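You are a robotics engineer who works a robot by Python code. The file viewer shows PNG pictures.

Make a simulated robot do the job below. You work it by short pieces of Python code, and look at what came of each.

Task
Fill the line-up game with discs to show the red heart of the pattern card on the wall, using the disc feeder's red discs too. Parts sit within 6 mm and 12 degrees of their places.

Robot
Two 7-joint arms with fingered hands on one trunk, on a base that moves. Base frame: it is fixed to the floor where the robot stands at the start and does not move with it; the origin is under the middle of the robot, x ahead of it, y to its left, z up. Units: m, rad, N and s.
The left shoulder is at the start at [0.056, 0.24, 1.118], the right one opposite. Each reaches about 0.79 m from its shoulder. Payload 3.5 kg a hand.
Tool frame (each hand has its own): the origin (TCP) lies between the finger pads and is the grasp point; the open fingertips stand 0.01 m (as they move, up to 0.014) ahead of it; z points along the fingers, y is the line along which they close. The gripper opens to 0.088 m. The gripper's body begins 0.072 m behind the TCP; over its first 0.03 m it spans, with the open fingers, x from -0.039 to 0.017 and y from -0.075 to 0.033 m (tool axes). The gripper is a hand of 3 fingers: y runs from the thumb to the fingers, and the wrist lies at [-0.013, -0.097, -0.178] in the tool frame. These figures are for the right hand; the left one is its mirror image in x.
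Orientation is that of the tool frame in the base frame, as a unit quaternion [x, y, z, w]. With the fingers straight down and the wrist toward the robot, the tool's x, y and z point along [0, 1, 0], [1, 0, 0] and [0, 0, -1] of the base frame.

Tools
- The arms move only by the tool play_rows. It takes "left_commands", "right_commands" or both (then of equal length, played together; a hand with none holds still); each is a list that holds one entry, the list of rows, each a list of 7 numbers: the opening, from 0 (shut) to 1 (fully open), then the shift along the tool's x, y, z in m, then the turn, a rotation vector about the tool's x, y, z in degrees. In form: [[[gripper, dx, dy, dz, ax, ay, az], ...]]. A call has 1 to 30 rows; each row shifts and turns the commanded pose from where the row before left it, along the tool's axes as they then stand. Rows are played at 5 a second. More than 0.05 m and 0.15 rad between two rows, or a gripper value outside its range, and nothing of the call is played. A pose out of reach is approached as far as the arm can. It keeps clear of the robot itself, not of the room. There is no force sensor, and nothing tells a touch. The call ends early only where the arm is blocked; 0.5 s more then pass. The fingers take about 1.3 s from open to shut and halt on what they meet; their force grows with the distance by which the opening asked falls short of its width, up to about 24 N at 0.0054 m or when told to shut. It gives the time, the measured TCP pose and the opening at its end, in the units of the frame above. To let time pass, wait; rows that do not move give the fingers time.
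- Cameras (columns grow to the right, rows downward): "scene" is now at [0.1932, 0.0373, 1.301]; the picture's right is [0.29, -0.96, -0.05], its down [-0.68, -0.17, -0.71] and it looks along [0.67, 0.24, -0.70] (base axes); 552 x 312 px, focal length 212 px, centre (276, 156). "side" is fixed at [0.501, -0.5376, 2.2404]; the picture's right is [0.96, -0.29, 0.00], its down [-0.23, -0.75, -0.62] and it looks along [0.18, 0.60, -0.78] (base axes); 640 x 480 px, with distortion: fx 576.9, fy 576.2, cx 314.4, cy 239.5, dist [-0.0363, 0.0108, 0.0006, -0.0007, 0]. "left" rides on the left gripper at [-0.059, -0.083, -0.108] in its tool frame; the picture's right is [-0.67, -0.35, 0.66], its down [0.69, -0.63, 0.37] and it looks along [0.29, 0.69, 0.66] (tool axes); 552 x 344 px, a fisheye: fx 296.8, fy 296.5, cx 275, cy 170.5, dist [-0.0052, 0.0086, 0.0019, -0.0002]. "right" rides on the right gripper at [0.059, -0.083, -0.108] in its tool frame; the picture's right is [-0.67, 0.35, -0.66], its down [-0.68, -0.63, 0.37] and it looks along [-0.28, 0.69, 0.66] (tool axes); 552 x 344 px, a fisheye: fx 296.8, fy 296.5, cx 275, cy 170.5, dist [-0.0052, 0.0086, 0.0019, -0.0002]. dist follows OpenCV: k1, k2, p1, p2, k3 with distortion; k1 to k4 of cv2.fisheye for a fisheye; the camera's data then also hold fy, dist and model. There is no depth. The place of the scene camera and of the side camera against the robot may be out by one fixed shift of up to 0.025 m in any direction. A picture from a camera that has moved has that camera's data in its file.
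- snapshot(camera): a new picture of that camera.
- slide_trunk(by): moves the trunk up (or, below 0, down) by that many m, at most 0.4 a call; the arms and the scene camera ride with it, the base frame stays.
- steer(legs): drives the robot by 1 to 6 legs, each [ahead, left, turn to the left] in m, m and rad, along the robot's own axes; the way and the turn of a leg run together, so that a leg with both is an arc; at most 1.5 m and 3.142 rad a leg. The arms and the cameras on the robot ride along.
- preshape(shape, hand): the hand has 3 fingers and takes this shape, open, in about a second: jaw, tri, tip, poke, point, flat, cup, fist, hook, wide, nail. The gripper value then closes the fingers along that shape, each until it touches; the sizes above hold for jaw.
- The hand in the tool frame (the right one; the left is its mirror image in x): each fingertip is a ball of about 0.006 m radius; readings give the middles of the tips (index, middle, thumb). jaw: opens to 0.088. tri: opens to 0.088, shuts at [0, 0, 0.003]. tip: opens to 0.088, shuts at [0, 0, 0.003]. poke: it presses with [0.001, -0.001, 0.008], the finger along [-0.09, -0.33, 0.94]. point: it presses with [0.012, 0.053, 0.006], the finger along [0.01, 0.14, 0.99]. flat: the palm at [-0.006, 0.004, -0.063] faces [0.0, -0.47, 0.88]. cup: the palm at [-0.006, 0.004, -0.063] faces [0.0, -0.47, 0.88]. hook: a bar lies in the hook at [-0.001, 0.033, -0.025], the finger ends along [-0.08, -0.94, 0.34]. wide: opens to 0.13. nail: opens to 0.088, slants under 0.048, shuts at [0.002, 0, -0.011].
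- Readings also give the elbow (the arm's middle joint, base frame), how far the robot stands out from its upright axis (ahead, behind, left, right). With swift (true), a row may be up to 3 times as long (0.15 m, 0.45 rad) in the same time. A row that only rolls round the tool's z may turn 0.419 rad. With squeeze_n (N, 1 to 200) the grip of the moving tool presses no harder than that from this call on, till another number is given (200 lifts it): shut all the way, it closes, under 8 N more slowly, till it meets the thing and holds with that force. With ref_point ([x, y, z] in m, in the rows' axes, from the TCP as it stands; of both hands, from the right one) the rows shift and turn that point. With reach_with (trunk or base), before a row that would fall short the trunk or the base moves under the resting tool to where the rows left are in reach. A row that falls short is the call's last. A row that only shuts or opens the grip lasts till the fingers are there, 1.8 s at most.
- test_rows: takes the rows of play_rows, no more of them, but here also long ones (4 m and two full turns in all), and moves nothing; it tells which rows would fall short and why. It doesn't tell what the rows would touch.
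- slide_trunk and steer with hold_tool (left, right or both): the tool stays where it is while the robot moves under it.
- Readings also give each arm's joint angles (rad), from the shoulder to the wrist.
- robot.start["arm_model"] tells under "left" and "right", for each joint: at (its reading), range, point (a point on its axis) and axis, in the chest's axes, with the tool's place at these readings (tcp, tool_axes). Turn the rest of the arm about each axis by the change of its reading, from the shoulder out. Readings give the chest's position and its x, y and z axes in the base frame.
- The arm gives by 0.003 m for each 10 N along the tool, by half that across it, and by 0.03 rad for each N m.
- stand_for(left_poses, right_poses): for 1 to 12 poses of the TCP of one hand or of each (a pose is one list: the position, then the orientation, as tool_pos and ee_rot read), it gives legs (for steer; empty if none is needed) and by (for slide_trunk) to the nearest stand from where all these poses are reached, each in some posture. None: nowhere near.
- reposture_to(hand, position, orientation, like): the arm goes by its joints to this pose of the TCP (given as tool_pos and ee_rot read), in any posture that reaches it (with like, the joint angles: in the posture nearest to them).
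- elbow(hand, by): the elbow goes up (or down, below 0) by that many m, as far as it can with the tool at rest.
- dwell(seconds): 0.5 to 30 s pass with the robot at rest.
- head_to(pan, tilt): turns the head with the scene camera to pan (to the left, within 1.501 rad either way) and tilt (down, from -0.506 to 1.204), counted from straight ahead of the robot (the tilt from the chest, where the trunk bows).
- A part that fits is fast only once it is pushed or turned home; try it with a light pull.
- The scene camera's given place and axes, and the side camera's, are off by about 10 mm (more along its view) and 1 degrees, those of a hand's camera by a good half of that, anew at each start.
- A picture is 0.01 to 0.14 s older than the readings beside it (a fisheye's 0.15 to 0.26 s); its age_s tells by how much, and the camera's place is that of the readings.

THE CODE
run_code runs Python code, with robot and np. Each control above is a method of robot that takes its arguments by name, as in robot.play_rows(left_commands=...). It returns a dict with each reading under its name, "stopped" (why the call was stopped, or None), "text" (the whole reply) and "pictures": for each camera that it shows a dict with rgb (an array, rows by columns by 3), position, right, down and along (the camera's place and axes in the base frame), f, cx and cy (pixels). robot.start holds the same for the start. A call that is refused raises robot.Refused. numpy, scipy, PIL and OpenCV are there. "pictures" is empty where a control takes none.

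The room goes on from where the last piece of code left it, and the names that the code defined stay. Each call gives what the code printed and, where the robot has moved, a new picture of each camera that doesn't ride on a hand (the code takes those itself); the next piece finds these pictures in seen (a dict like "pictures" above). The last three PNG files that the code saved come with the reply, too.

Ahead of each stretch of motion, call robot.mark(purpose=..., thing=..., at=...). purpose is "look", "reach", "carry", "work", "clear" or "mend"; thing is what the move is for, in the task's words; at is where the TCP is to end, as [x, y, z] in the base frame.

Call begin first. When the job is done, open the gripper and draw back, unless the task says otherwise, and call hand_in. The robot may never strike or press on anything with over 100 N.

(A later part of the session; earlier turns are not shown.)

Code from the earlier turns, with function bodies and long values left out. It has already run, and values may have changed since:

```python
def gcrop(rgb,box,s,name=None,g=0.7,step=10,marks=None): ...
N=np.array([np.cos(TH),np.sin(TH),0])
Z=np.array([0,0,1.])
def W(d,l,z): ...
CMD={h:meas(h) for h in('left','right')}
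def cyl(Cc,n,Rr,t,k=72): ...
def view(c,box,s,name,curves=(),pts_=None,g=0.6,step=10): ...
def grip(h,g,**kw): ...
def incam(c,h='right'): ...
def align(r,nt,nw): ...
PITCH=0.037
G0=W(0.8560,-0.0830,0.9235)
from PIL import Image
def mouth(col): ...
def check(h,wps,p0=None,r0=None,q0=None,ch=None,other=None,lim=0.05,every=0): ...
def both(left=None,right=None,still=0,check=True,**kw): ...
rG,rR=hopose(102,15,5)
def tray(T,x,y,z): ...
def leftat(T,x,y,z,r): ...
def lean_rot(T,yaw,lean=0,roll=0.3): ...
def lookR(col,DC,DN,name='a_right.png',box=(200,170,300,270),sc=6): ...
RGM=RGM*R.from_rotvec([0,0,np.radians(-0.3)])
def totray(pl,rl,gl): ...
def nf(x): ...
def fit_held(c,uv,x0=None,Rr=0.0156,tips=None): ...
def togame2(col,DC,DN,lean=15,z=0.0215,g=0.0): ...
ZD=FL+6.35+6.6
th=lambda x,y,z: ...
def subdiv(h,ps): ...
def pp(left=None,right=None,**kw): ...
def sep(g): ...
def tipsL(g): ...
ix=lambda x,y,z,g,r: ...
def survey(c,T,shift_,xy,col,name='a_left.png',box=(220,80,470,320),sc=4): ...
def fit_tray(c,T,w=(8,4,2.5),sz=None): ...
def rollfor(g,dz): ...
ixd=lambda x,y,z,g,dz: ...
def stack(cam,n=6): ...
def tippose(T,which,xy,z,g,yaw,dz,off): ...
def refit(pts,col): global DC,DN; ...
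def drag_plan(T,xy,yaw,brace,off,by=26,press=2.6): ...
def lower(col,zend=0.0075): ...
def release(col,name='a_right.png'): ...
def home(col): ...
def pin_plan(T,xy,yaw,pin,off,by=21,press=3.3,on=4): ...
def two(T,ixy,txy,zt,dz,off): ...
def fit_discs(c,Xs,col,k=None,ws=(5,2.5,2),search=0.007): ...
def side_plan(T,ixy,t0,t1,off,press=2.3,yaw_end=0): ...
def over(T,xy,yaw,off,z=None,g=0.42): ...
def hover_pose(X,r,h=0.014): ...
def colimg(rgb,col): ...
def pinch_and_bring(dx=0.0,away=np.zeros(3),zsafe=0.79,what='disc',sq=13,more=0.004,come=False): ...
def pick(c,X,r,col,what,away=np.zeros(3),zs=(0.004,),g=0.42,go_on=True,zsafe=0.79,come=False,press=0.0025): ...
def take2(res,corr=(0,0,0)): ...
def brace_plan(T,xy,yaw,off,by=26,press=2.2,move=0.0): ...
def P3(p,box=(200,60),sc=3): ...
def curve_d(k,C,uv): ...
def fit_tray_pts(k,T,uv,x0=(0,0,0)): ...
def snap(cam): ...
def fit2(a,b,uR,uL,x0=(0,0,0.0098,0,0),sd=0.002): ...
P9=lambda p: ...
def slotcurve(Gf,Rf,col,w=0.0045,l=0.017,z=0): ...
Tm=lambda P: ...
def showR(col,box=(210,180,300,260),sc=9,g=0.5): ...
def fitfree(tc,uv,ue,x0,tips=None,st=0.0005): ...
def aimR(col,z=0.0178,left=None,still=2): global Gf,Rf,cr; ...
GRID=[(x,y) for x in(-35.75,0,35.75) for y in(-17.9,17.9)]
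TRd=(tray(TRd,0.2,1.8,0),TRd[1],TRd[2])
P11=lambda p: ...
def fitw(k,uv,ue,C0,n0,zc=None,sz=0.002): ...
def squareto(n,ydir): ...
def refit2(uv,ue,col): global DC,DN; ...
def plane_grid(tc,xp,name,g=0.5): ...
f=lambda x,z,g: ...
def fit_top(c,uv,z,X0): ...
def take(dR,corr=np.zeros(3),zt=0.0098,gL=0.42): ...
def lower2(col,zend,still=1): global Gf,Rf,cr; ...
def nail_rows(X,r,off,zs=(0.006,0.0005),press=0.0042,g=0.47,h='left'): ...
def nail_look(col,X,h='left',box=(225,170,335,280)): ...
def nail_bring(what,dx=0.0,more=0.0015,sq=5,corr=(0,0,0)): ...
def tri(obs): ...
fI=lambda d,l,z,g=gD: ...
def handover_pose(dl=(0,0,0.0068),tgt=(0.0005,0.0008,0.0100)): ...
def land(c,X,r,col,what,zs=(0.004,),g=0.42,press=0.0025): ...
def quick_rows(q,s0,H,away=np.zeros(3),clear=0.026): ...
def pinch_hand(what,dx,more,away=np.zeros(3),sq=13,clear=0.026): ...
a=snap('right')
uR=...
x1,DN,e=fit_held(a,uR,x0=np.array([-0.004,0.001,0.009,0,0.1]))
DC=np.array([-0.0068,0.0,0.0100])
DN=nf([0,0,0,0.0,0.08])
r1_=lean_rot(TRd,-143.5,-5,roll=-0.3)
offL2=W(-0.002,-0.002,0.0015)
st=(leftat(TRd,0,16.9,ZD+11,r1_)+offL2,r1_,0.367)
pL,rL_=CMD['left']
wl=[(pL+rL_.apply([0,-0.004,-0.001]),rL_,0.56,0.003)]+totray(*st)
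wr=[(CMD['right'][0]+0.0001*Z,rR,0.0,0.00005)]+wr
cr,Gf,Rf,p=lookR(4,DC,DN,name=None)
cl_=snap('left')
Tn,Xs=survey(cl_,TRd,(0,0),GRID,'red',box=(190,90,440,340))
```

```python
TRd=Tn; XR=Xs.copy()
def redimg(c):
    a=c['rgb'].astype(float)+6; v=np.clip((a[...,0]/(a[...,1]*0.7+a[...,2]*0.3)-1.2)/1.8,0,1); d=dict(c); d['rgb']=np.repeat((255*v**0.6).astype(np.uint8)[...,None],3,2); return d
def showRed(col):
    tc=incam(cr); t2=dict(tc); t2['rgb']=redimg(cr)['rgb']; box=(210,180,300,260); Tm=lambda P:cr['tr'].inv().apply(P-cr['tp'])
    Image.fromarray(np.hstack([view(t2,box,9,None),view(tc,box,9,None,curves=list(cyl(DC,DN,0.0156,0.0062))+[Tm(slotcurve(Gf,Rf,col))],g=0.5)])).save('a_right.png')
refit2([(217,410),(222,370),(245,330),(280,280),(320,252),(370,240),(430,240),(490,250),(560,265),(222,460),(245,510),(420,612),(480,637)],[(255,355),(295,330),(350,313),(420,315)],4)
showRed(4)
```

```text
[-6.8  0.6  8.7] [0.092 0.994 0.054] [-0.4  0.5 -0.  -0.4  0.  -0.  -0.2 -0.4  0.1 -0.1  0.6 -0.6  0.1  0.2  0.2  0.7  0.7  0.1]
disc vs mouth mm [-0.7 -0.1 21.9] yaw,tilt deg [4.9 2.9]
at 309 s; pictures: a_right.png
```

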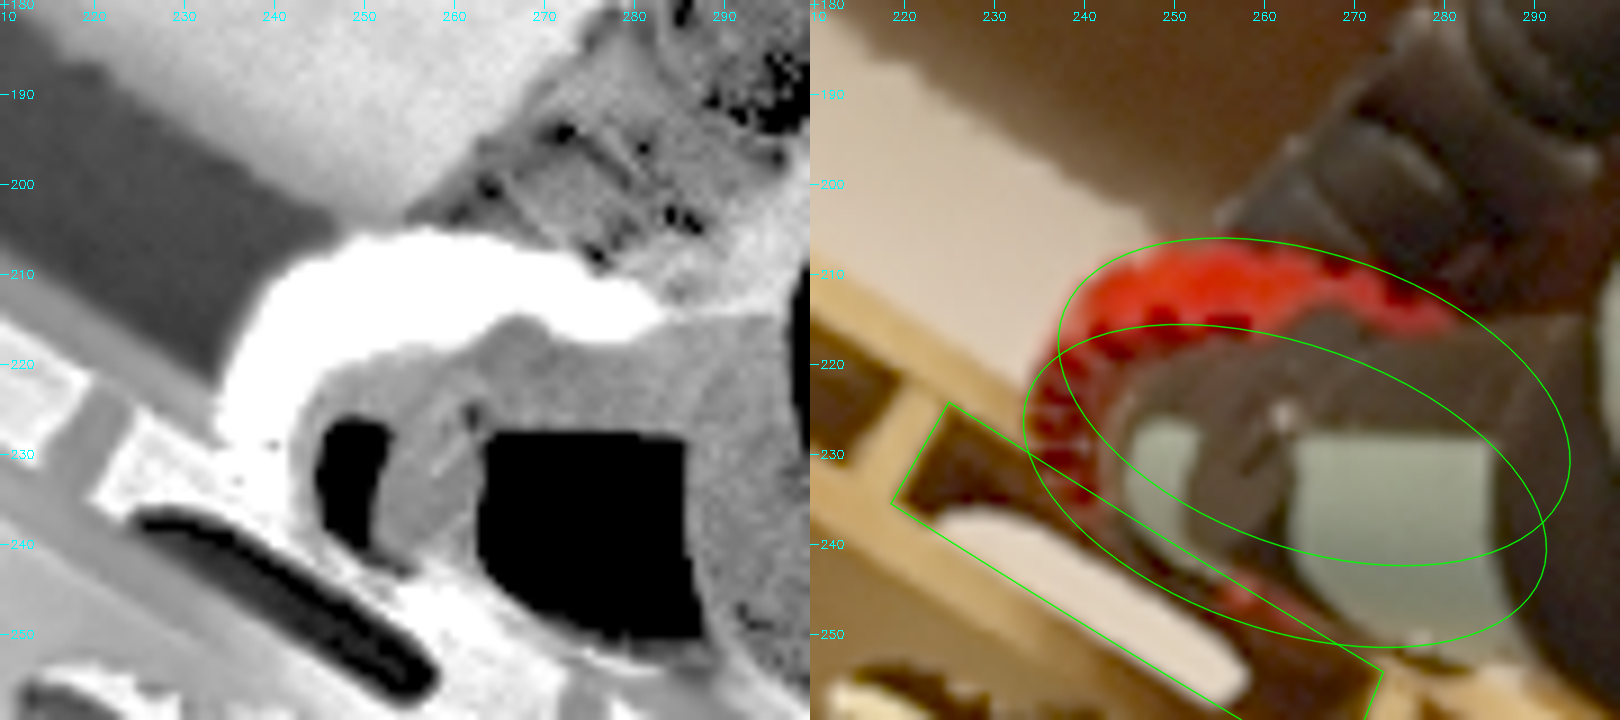

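```python
off=CMD['left'][0]-cl_['tp']
def gap_pose(T,txy,ixy,z,lean,off,roll=-0.3):
    d=np.array(ixy,float)-np.array(txy,float); g=(np.linalg.norm(d)-12.3)/87.5; r=lean_rot(T,np.degrees(np.arctan2(d[1],d[0])),lean,roll=roll)
    return (tray(T,txy[0],txy[1],z)-r.apply(tipsL(g)[1])+off,r,g)
st=gap_pose(TRd,(17.0,30.5),(-17.8,4.5),ZD+9,-5,off)
p=aimR(4,left=[st])
```

```text
left n 3 t 310.2 dlz [0.505  0.2973 0.7684] err mm [ 2.   2.3 -3.2] deg [-0.08  0.02 -0.11] open 0.0323 j [ 0.82  1.   -1.59  2.06  0.43 -0.66  1.14]
right n 3 t 310.2 dlz [ 0.8563 -0.1153  0.951 ] err mm [-0.4  0.6 -1.3] deg [-0.    0.11 -0.08] open 0.0031 j [ 1.16  0.97 -1.13  1.14  1.48 -0.82  0.9 ]
game fit: off mm [ 0.2  0.4 -0.6] rot deg [ 0.01 -0.    0.  ] n 255 rms 0.32
disc vs mouth mm [ 0.6 -0.1 17.9] yaw,tilt deg [-0.1 -0. ]
tips in game [[7.3, 5.0, 25.3], [-6.7, 4.9, 24.4]]
at 310 s; pictures: scene, side, a_right.png
```

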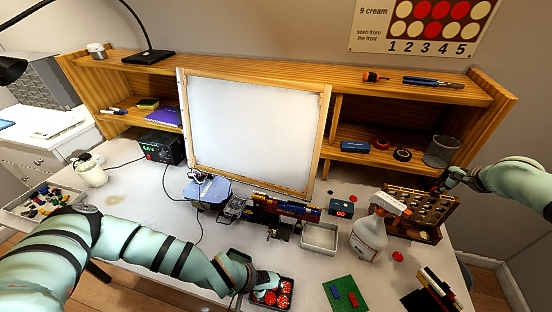

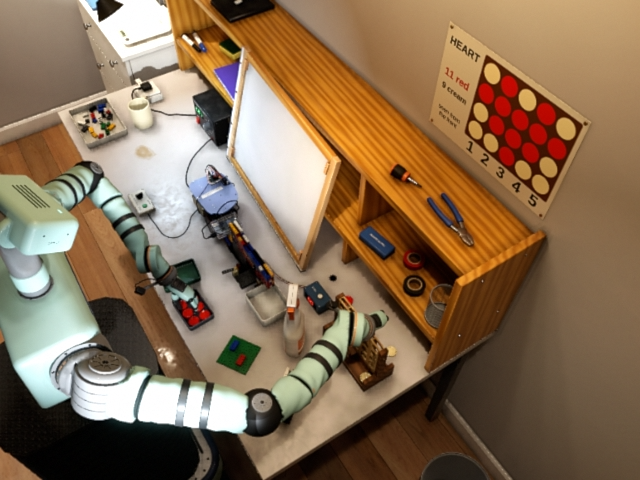

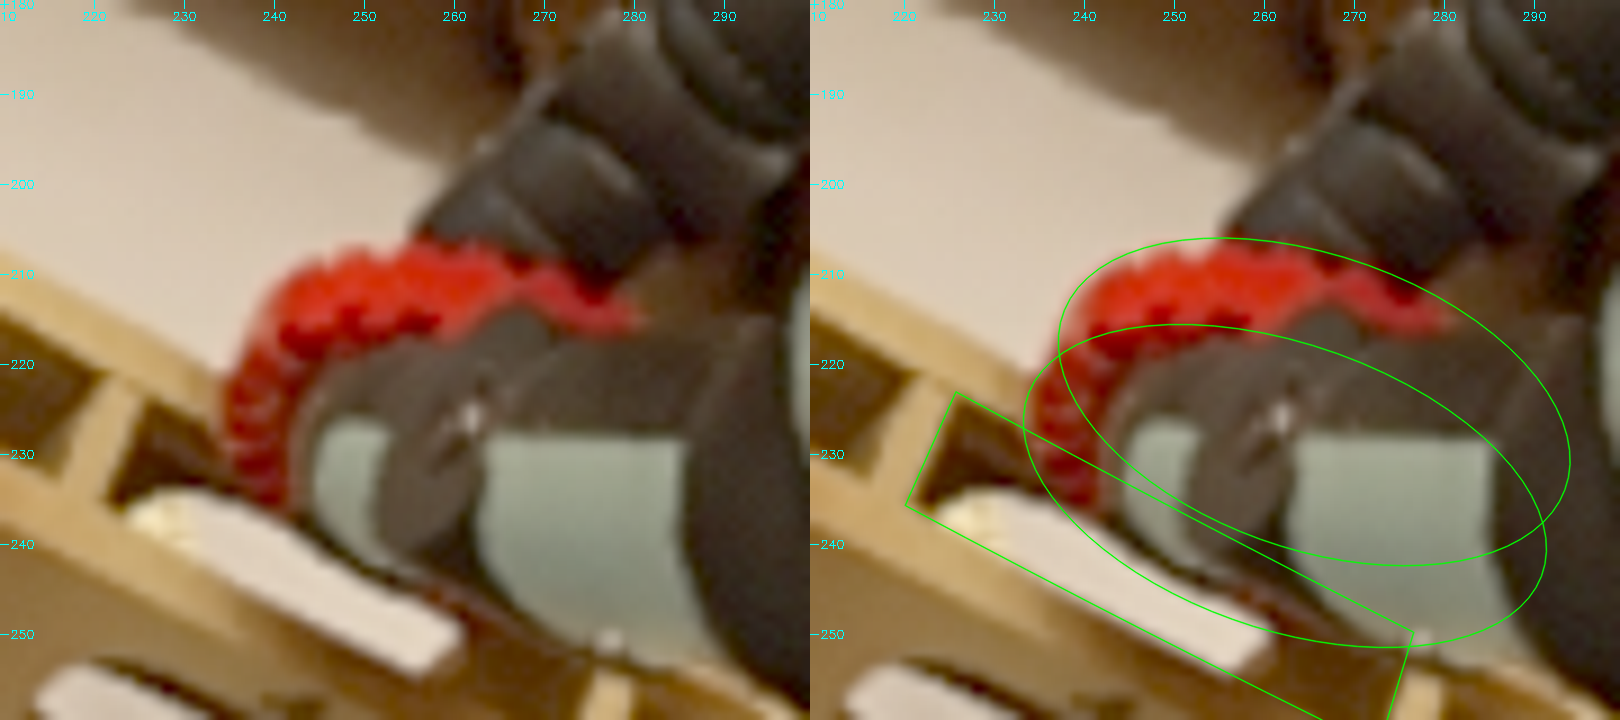

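```python
gcrop(cr['rgb'],(225,200,295,260),15,'a_right.png',g=0.4);
```

```text
at 310 s; pictures: a_right.png
```

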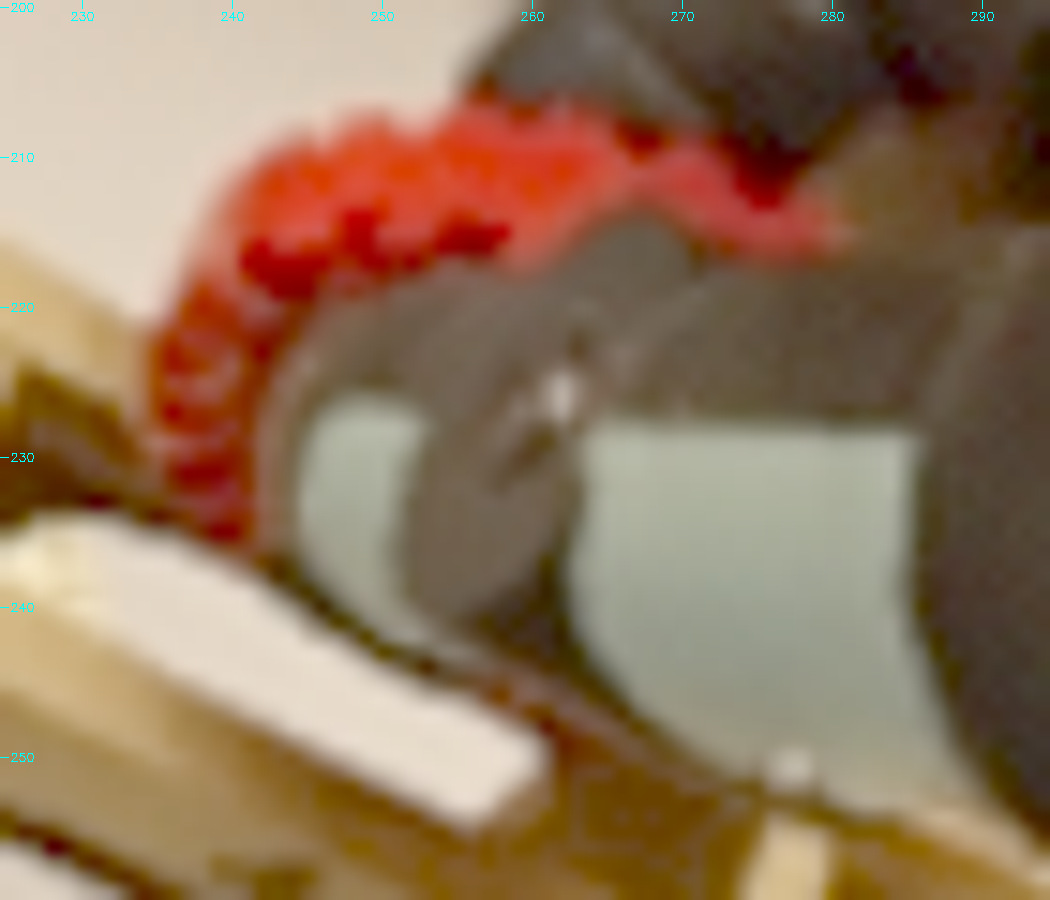

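```python
def Q(p,box=(225,200),sc=15): return (np.array(p,float)/sc+np.array(box)-np.array([210,180]))*9
refit2(Q([(143,370),(148,440),(172,502),(212,552),(268,592),(336,640),(398,679),(478,712),(543,744),(200,225),(246,168),(297,137),(368,112),(480,97),(570,103),(710,138)]),Q([(200,285),(270,245),(355,222),(470,225)]),4)
showR(4)
```

```text
[-7.   0.7  8.2] [0.1   0.994 0.039] [ 0.2  0.1  0.4  0.3 -0.3 -0.4 -0.2 -0.3  0.3  0.3 -0.3 -0.6 -0.5 -0.2  0.   0.   0.2  0.4  0.7  0.7  0.1]
disc vs mouth mm [ 0.8 -0.4 18.4] yaw,tilt deg [0.1 0.9]
tips in game [[7.3, 5.0, 25.3], [-6.7, 4.9, 24.4]]
at 310 s; pictures: a_right.png
```

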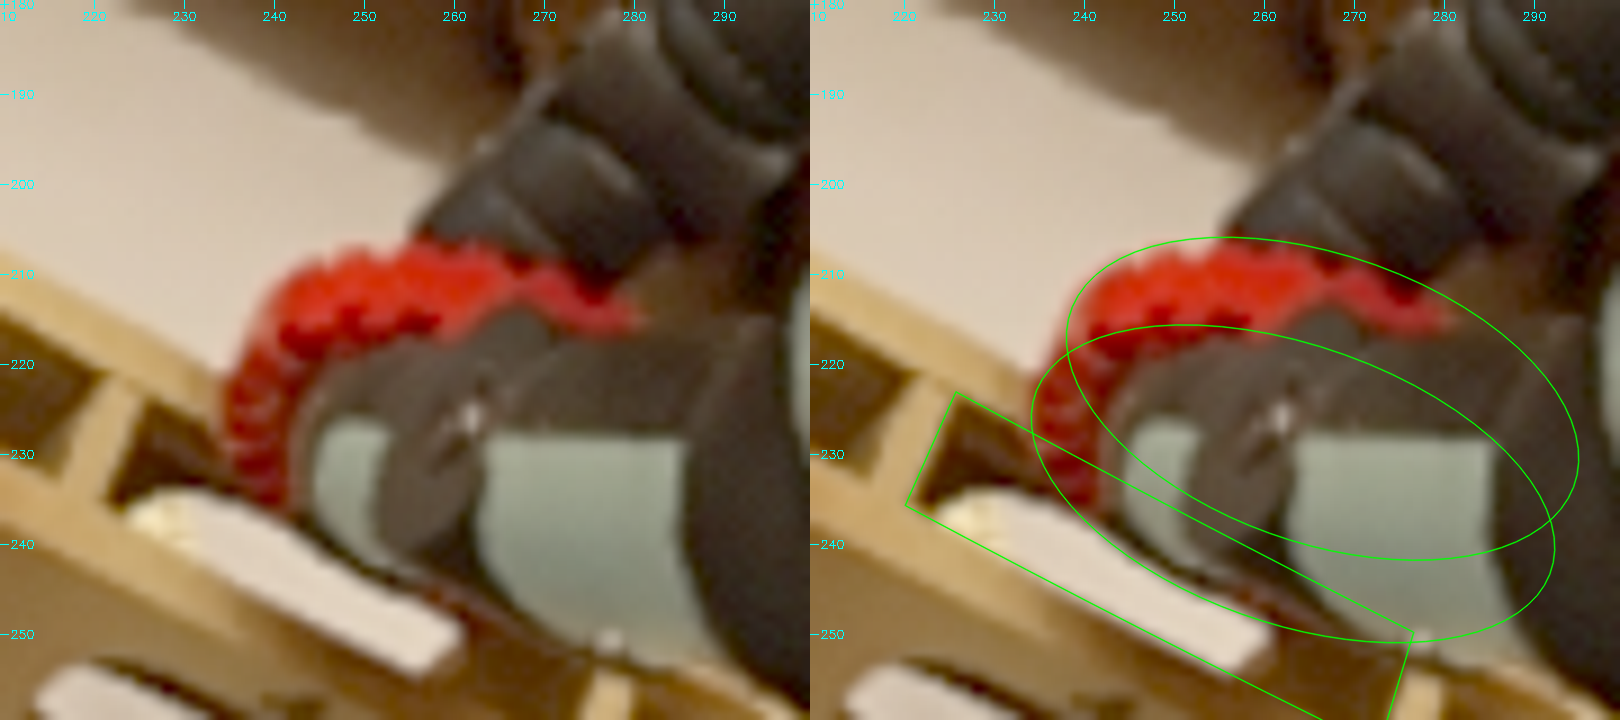

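```python
DC=DC+np.array([0,0.0003,0]); p=lower2(4,0.006)
```

```text
disc vs mouth mm [ 1.1 -0.4 18.4] yaw,tilt deg [0.1 0.9]
right n 5 t 311.7 dlz [ 0.8546 -0.1142  0.9399] err mm [-1.1  1.3 -0. ] deg [-0.    0.11 -0.08] open 0.001 j [ 1.14  0.96 -1.13  1.13  1.47 -0.8   0.89]
game fit: off mm [-1.6  0.2 -0.4] rot deg [ 0.02 -0.01 -0.02] n 233 rms 0.31
disc vs mouth mm [1.1 0.9 7.1] yaw,tilt deg [0.1 0.9]
tips in game [[5.1, 7.7, 14.6], [-2.5, 7.7, 15.0]]
[[0.0019, 0.0045, 0.0029], [0.0013, -0.003, 0.0021]]
at 312 s; pictures: scene, side, a_right.png
```

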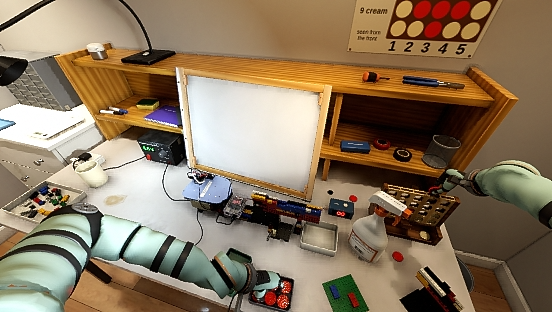

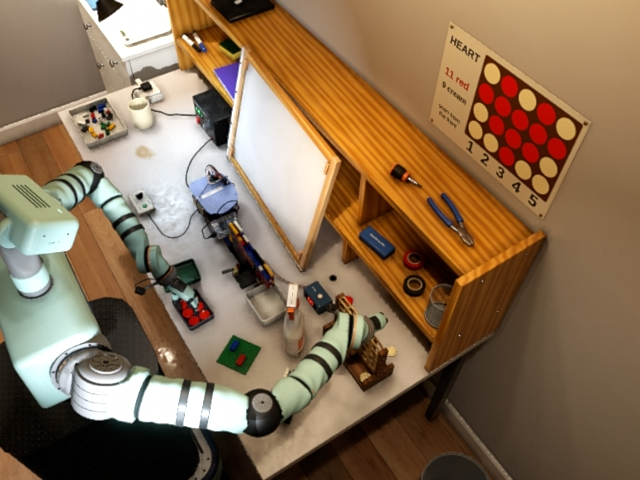

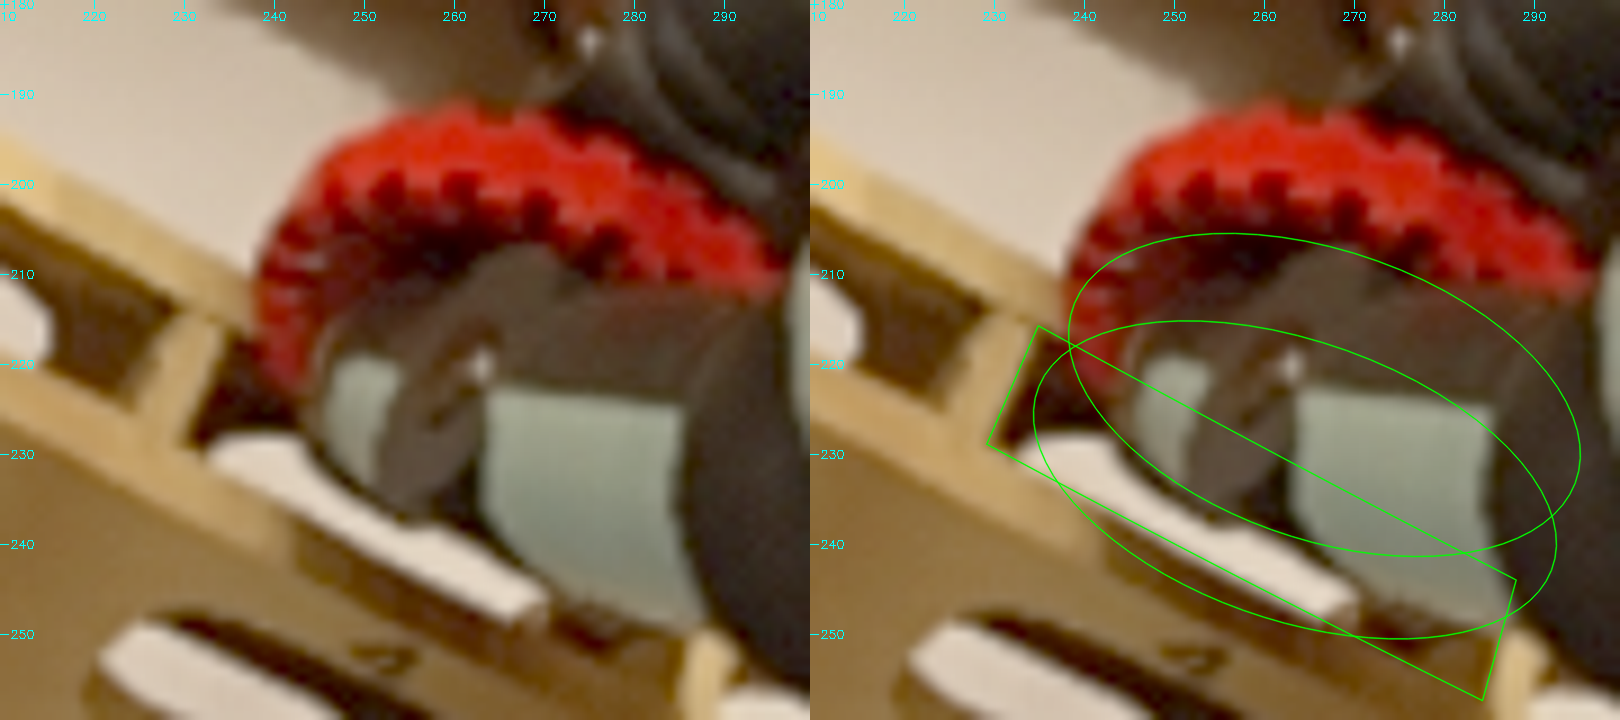

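```python
DC=np.array([-0.004,0.0005,0.0]); refit2([(252,300),(262,245),(290,200),(330,152),(390,120),(460,102),(540,106),(610,135),(680,172),(740,212),(778,270),(262,355),(285,395)],[(335,190),(395,175),(462,177),(538,195),(610,232),(675,272)],4); showR(4)
```

```text
[-2.   1.  -0.5] [-0.067  0.997  0.043] [ 0.1  0.4  0.4 -0.  -0.8 -0.2  0.3 -0.3 -0.1  0.6 -0.3  0.  -0.4  0.1  0.1  0.1  0.2  0.1  0.2  0. ]
disc vs mouth mm [ 1.   3.5 16.8] yaw,tilt deg [-9.1 -1.8]
tips in game [[5.1, 7.7, 14.6], [-2.5, 7.7, 15.0]]
at 312 s; pictures: a_right.png
```

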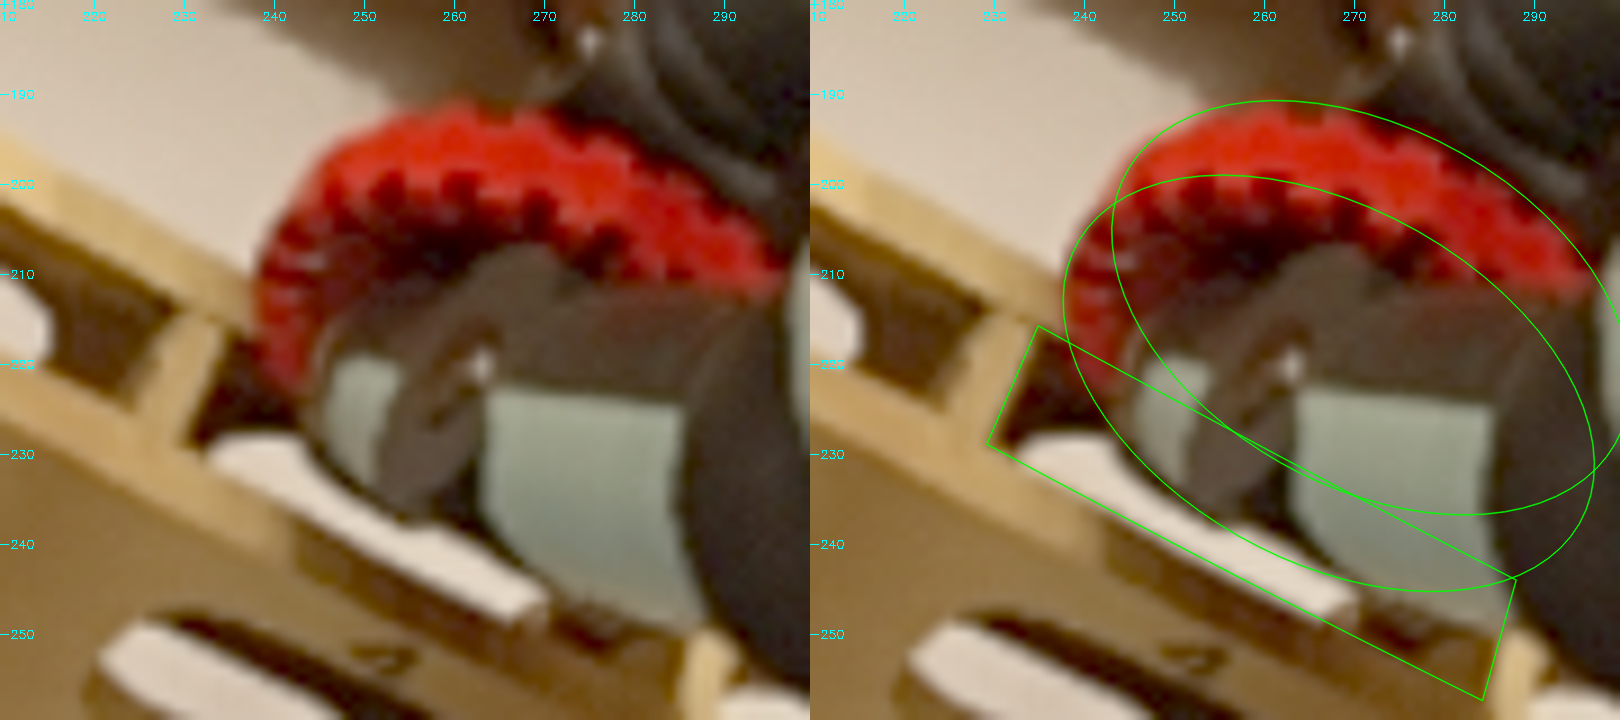

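```python
ER=np.array([0.0004,0.00045,0.0006]); XA=-0.0004
def ins_cmd(col,z,r0=None):
    r0=CMD['right'][1] if r0 is None else r0; r1=align(r0,DN,RGM.apply([1,0,0]))
    return G0+RGM.apply(np.array([XA,(3-col)*PITCH,z])-ER)-r1.apply(DC),r1
def aimR(col,z=0.0178,left=None,still=2):
    global cr,Gf,Rf
    p1,r1=ins_cmd(col,z)
    pp(left=left,right=[(p1,r1,0.0)]*(1+still))
    cr,Gf,Rf,p=lookR(col,DC,DN,name=None); showR(col); return p
def lower2(col,zend,still=1,dx=0.0):
    global cr,Gf,Rf
    p0,r0=CMD['right']; q,_=ins_cmd(col,zend); q=p0+(q-p0)@Z*Z+dx*N; d=p0[2]-q[2]
    robot.mark(purpose='carry',thing='disc into column %d'%col,at=[float(a) for a in q])
    pp(right=[(q+(1-a)*d*Z,r0,0.0) for a in(0.2,0.55,1)+(1,)*still])
    cr,Gf,Rf,p=lookR(col,DC,DN,name=None); showR(col); print(cr['tips'][[0,2]].tolist()); return p
robot.mark(purpose='mend',thing='red disc that met the edge of column 4',at=[float(a) for a in ins_cmd(4,0.0178)[0]])
p=aimR(4)
```

```text
right n 4 t 313.3 dlz [ 0.8514 -0.1178  0.94  ] err mm [-2.5  0.7 -0.7] deg [-0.15  0.    0.15] open 0.001 j [ 1.1   0.96 -1.06  1.09  1.64 -0.77  0.55]
game fit: off mm [-1.7  0.6 -0.8] rot deg [ 0.01 -0.01 -0.02] n 242 rms 0.29
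disc vs mouth mm [-1.6 -0.4 17.3] yaw,tilt deg [-0.2  0.1]
tips in game [[1.3, 4.3, 14.8], [-5.6, 3.2, 15.4]]
at 313 s; pictures: scene, side, a_right.png
```

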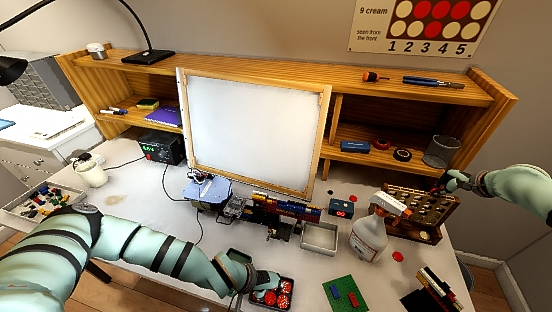

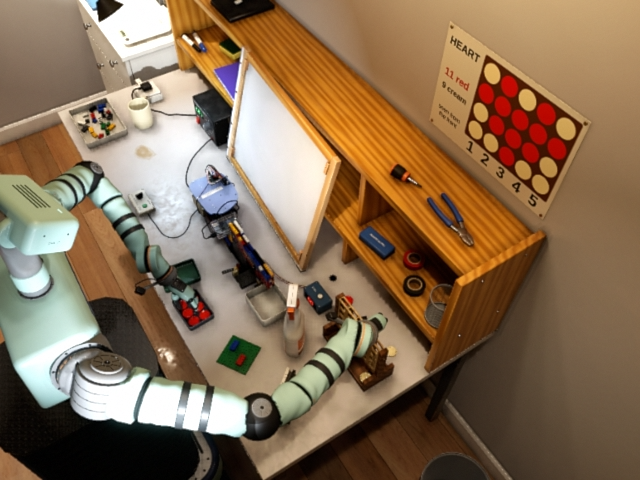

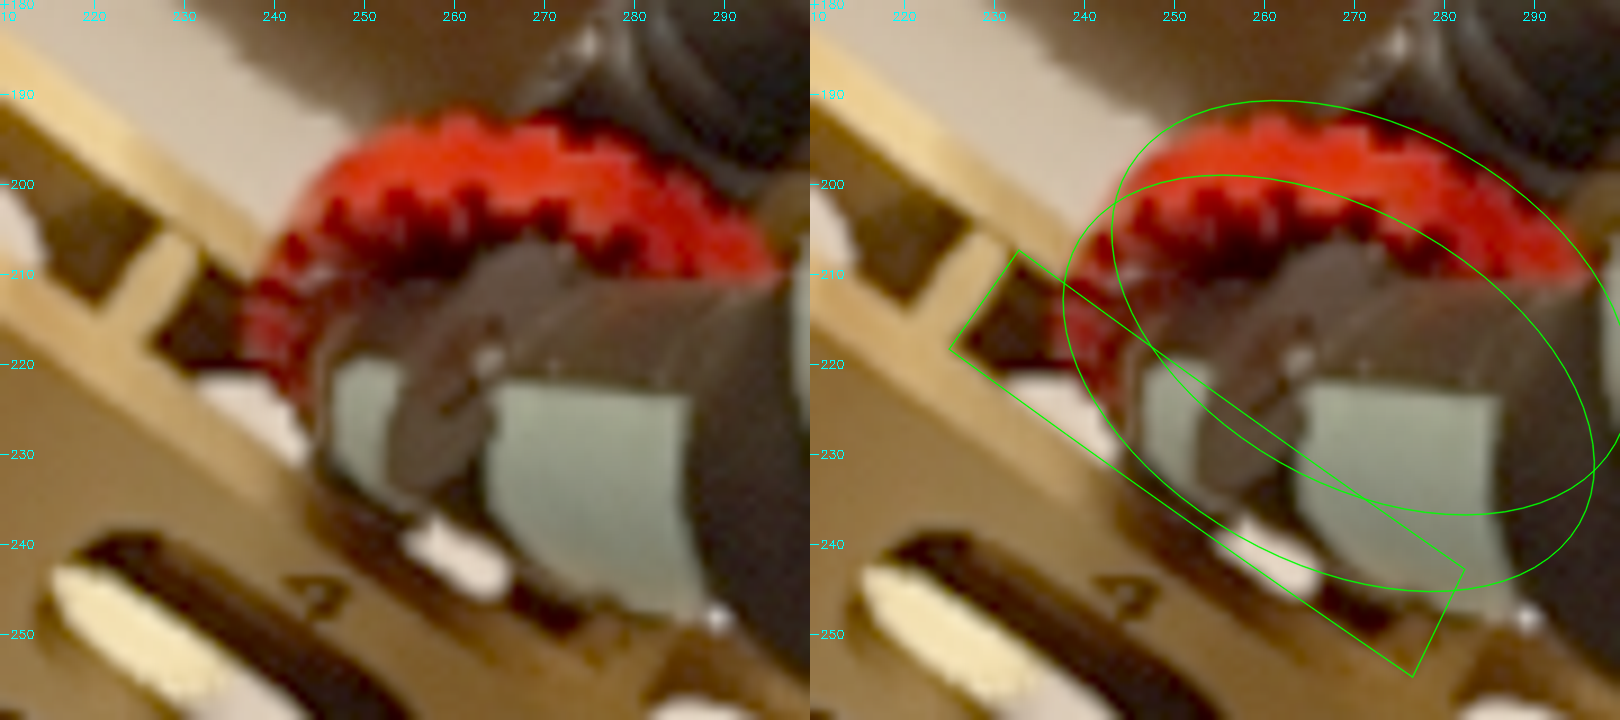

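```python
print(cr['tips']); cr['tips']=0.5*(cr['tips']+np.array([[0.0019,0.0045,0.0029],[0,0,0],[0.0013,-0.003,0.0021]]))
refit2([(240,335),(248,285),(275,230),(310,185),(350,150),(400,125),(460,112),(540,113),(620,140),(690,175),(745,215),(775,270),(255,370),(285,405),(305,435),(435,520)],[(295,235),(335,203),(397,190),(465,190),(540,202),(615,235),(685,268)],4); showR(4)
```

```text
[[ 0.0017  0.0039  0.0033]
 [-0.0068 -0.0021 -0.0496]
 [ 0.0013 -0.003   0.0021]]
[-2.2  1.6  0.1] [0.048 0.996 0.069] [ 1.   0.5  0.3 -0.9 -1.1 -0.7 -0.1  0.6  0.2  0.1  0.2 -1.4  0.5 -0.6 -0.3 -0.9  0.3  0.3  0.3  0.4  0.5  0.2  0.5  0.5]
disc vs mouth mm [-0.9 -0.4 16.8] yaw,tilt deg [6.5 0.4]
tips in game [[1.6, 4.3, 15.0], [-5.6, 3.2, 15.4]]
at 313 s; pictures: a_right.png
```

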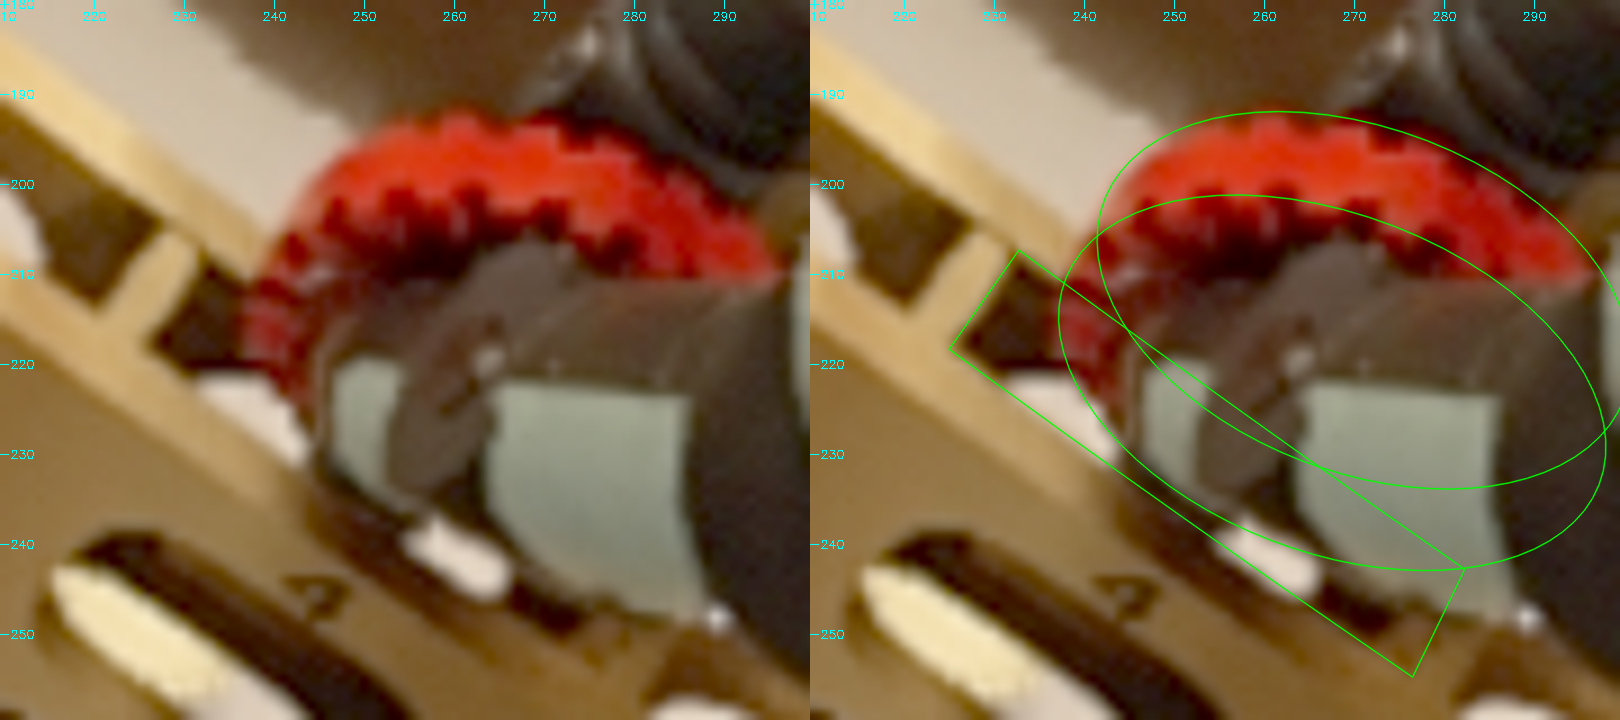

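```python
gcrop(cr['rgb'],(230,185,300,250),14,'a_right.png',g=0.45);
```

```text
at 313 s; pictures: a_right.png
```

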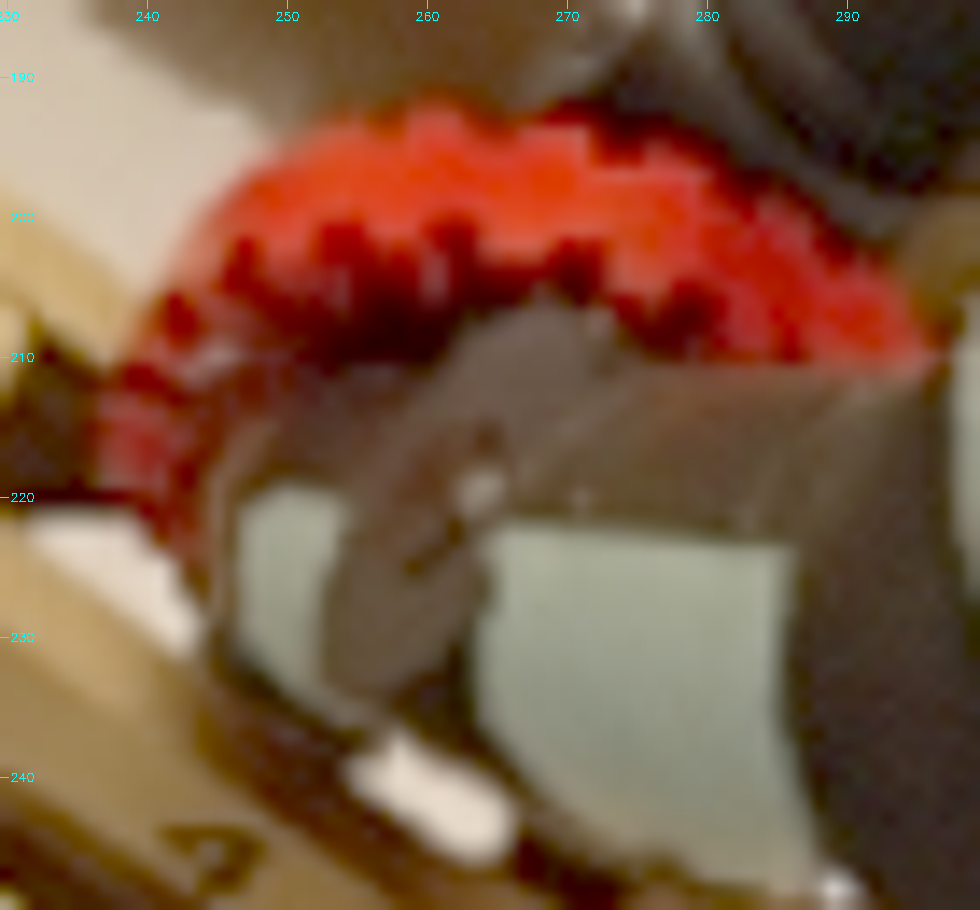

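```python
Q14=lambda p:Q(p,(230,185),14)
refit2(Q14([(137,330),(127,400),(128,470),(145,530),(170,580),(197,622),(402,745),(450,772),(503,797),(165,275),(210,200),(265,152),(340,115),(435,100),(565,115),(680,155),(780,203),(870,265),(925,345)]),Q14([(177,305),(240,255),(340,235),(450,228),(570,252),(690,295)]),4); showR(4)
```

```text
[-2.4  1.4 -0.2] [0.018 0.999 0.049] [ 0.1 -0.8 -0.4  0.1  0.5  0.9 -0.7 -0.4  0.   0.1  0.  -0.2  0.2  0.3  0.1 -0.2 -0.1  0.1 -1.   0.5  0.1  0.1  0.3  0.4  0.6  0.4]
disc vs mouth mm [-1.1 -0.7 17. ] yaw,tilt deg [4.6 1.1]
tips in game [[1.6, 4.3, 15.0], [-5.6, 3.2, 15.4]]
at 313 s; pictures: a_right.png
```

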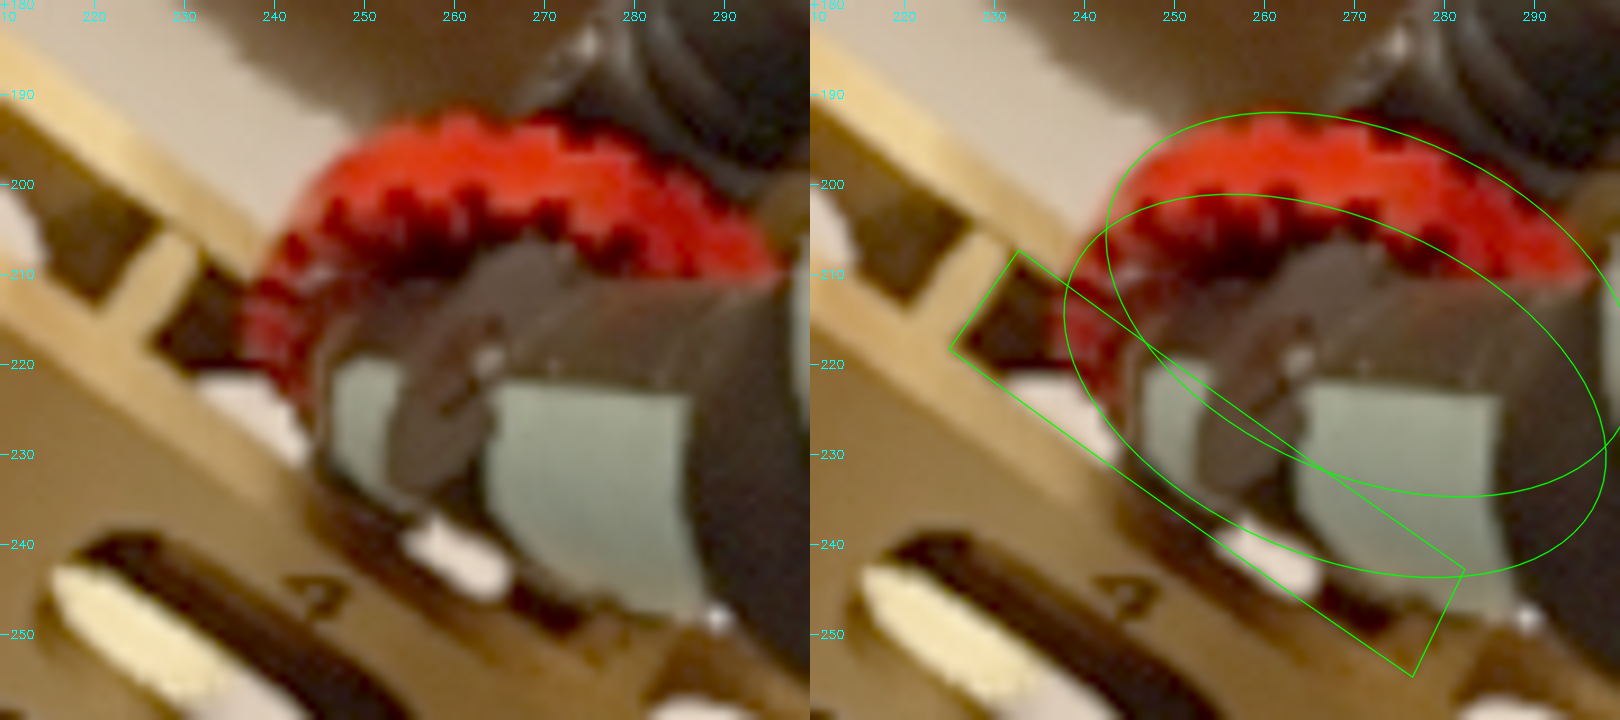

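```python
p=aimR(4,z=0.0172)
```

```text
right n 3 t 314.3 dlz [ 0.8516 -0.1173  0.9396] err mm [-2.   0.8 -0.9] deg [ 0.18  0.2  -0.04] open 0.001 j [ 1.12  0.96 -1.1   1.11  1.56 -0.78  0.71]
game fit: off mm [-0.8  0.6 -1.2] rot deg [ 0.    0.   -0.02] n 235 rms 0.29
disc vs mouth mm [-2.  -0.3 16.9] yaw,tilt deg [ 0.1 -0.2]
tips in game [[0.7, 4.4, 14.7], [-6.3, 3.9, 15.5]]
at 314 s; pictures: scene, side, a_right.png
```

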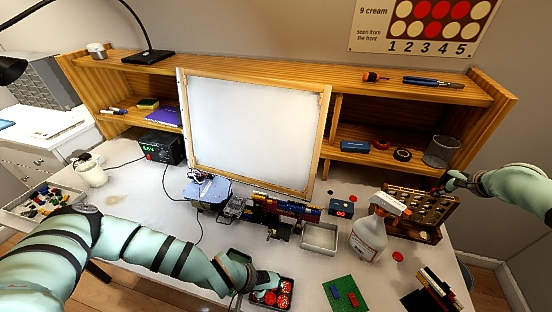

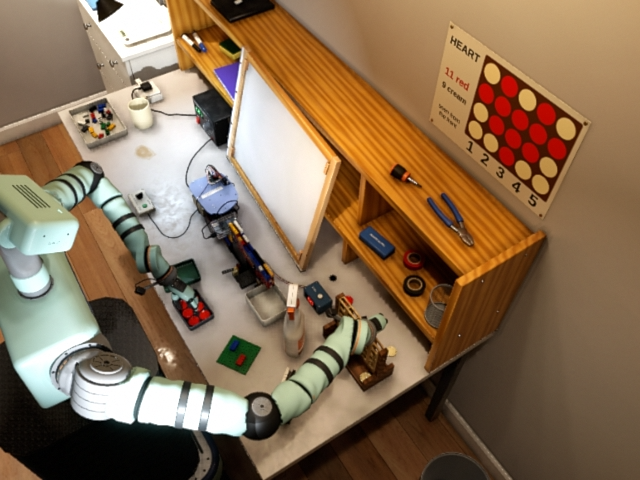

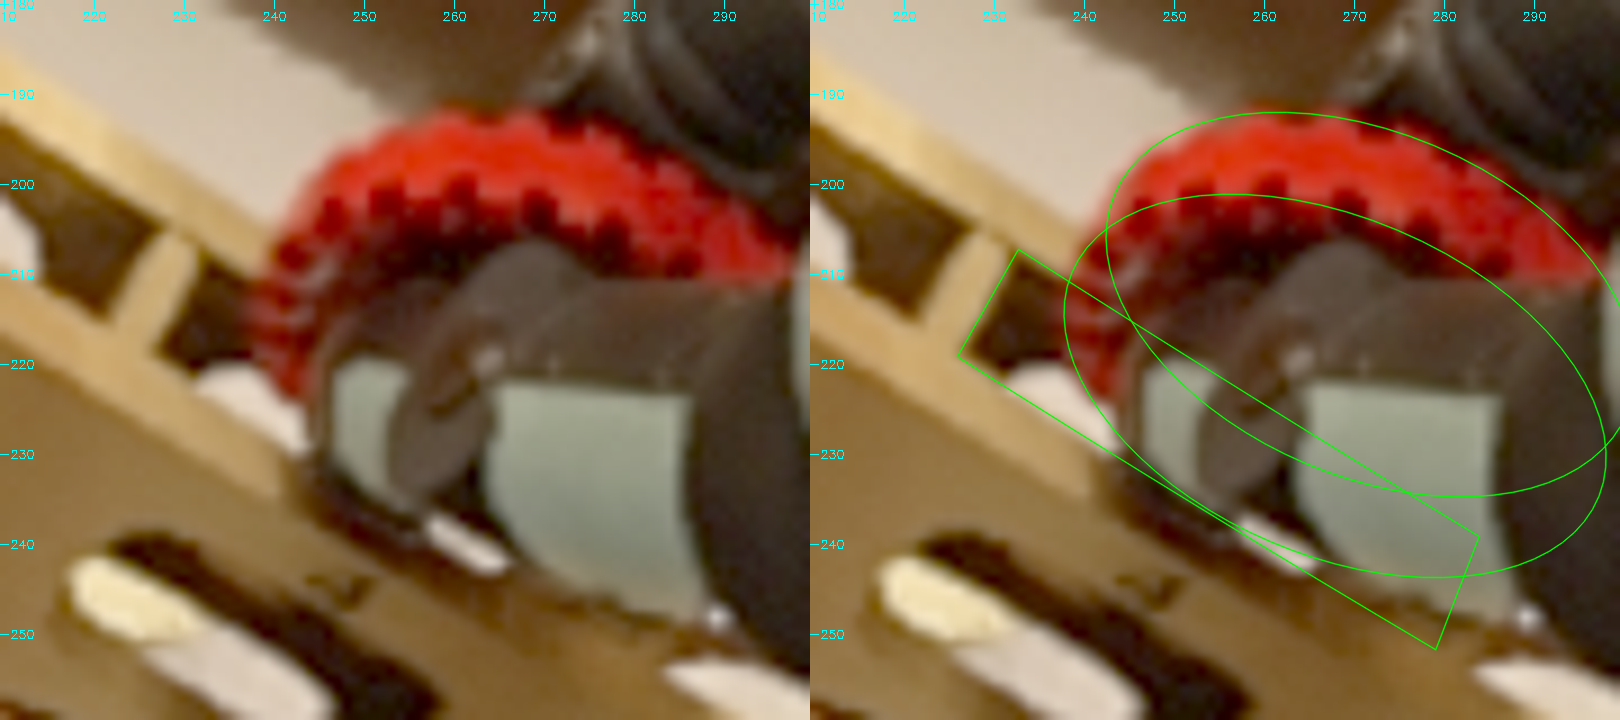

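```python
p0,r0=CMD['right']; q=p0+0.0011*N
pp(right=[(q-0.0005*Z,r0,0.0),(q-0.0028*Z,r0,0.0),(q-0.0028*Z,r0,0.0),(q-0.0028*Z,r0,0.0)])
cr,Gf,Rf,p=lookR(4,DC,DN,name=None); showR(4)
```

```text
right n 4 t 315.2 dlz [ 0.8534 -0.1181  0.9383] err mm [-1.4 -0.   0.6] deg [ 0.1   0.28 -0.14] open 0.001 j [ 1.12  0.96 -1.1   1.1   1.57 -0.77  0.7 ]
game fit: off mm [-0.4 -0.9 -1.3] rot deg [-0.   -0.   -0.01] n 235 rms 0.29
disc vs mouth mm [-0.7  0.4 15.7] yaw,tilt deg [ 0.2 -0.1]
tips in game [[3.7, 5.6, 14.2], [-4.9, 4.6, 14.3]]
at 315 s; pictures: scene, side, a_right.png
```

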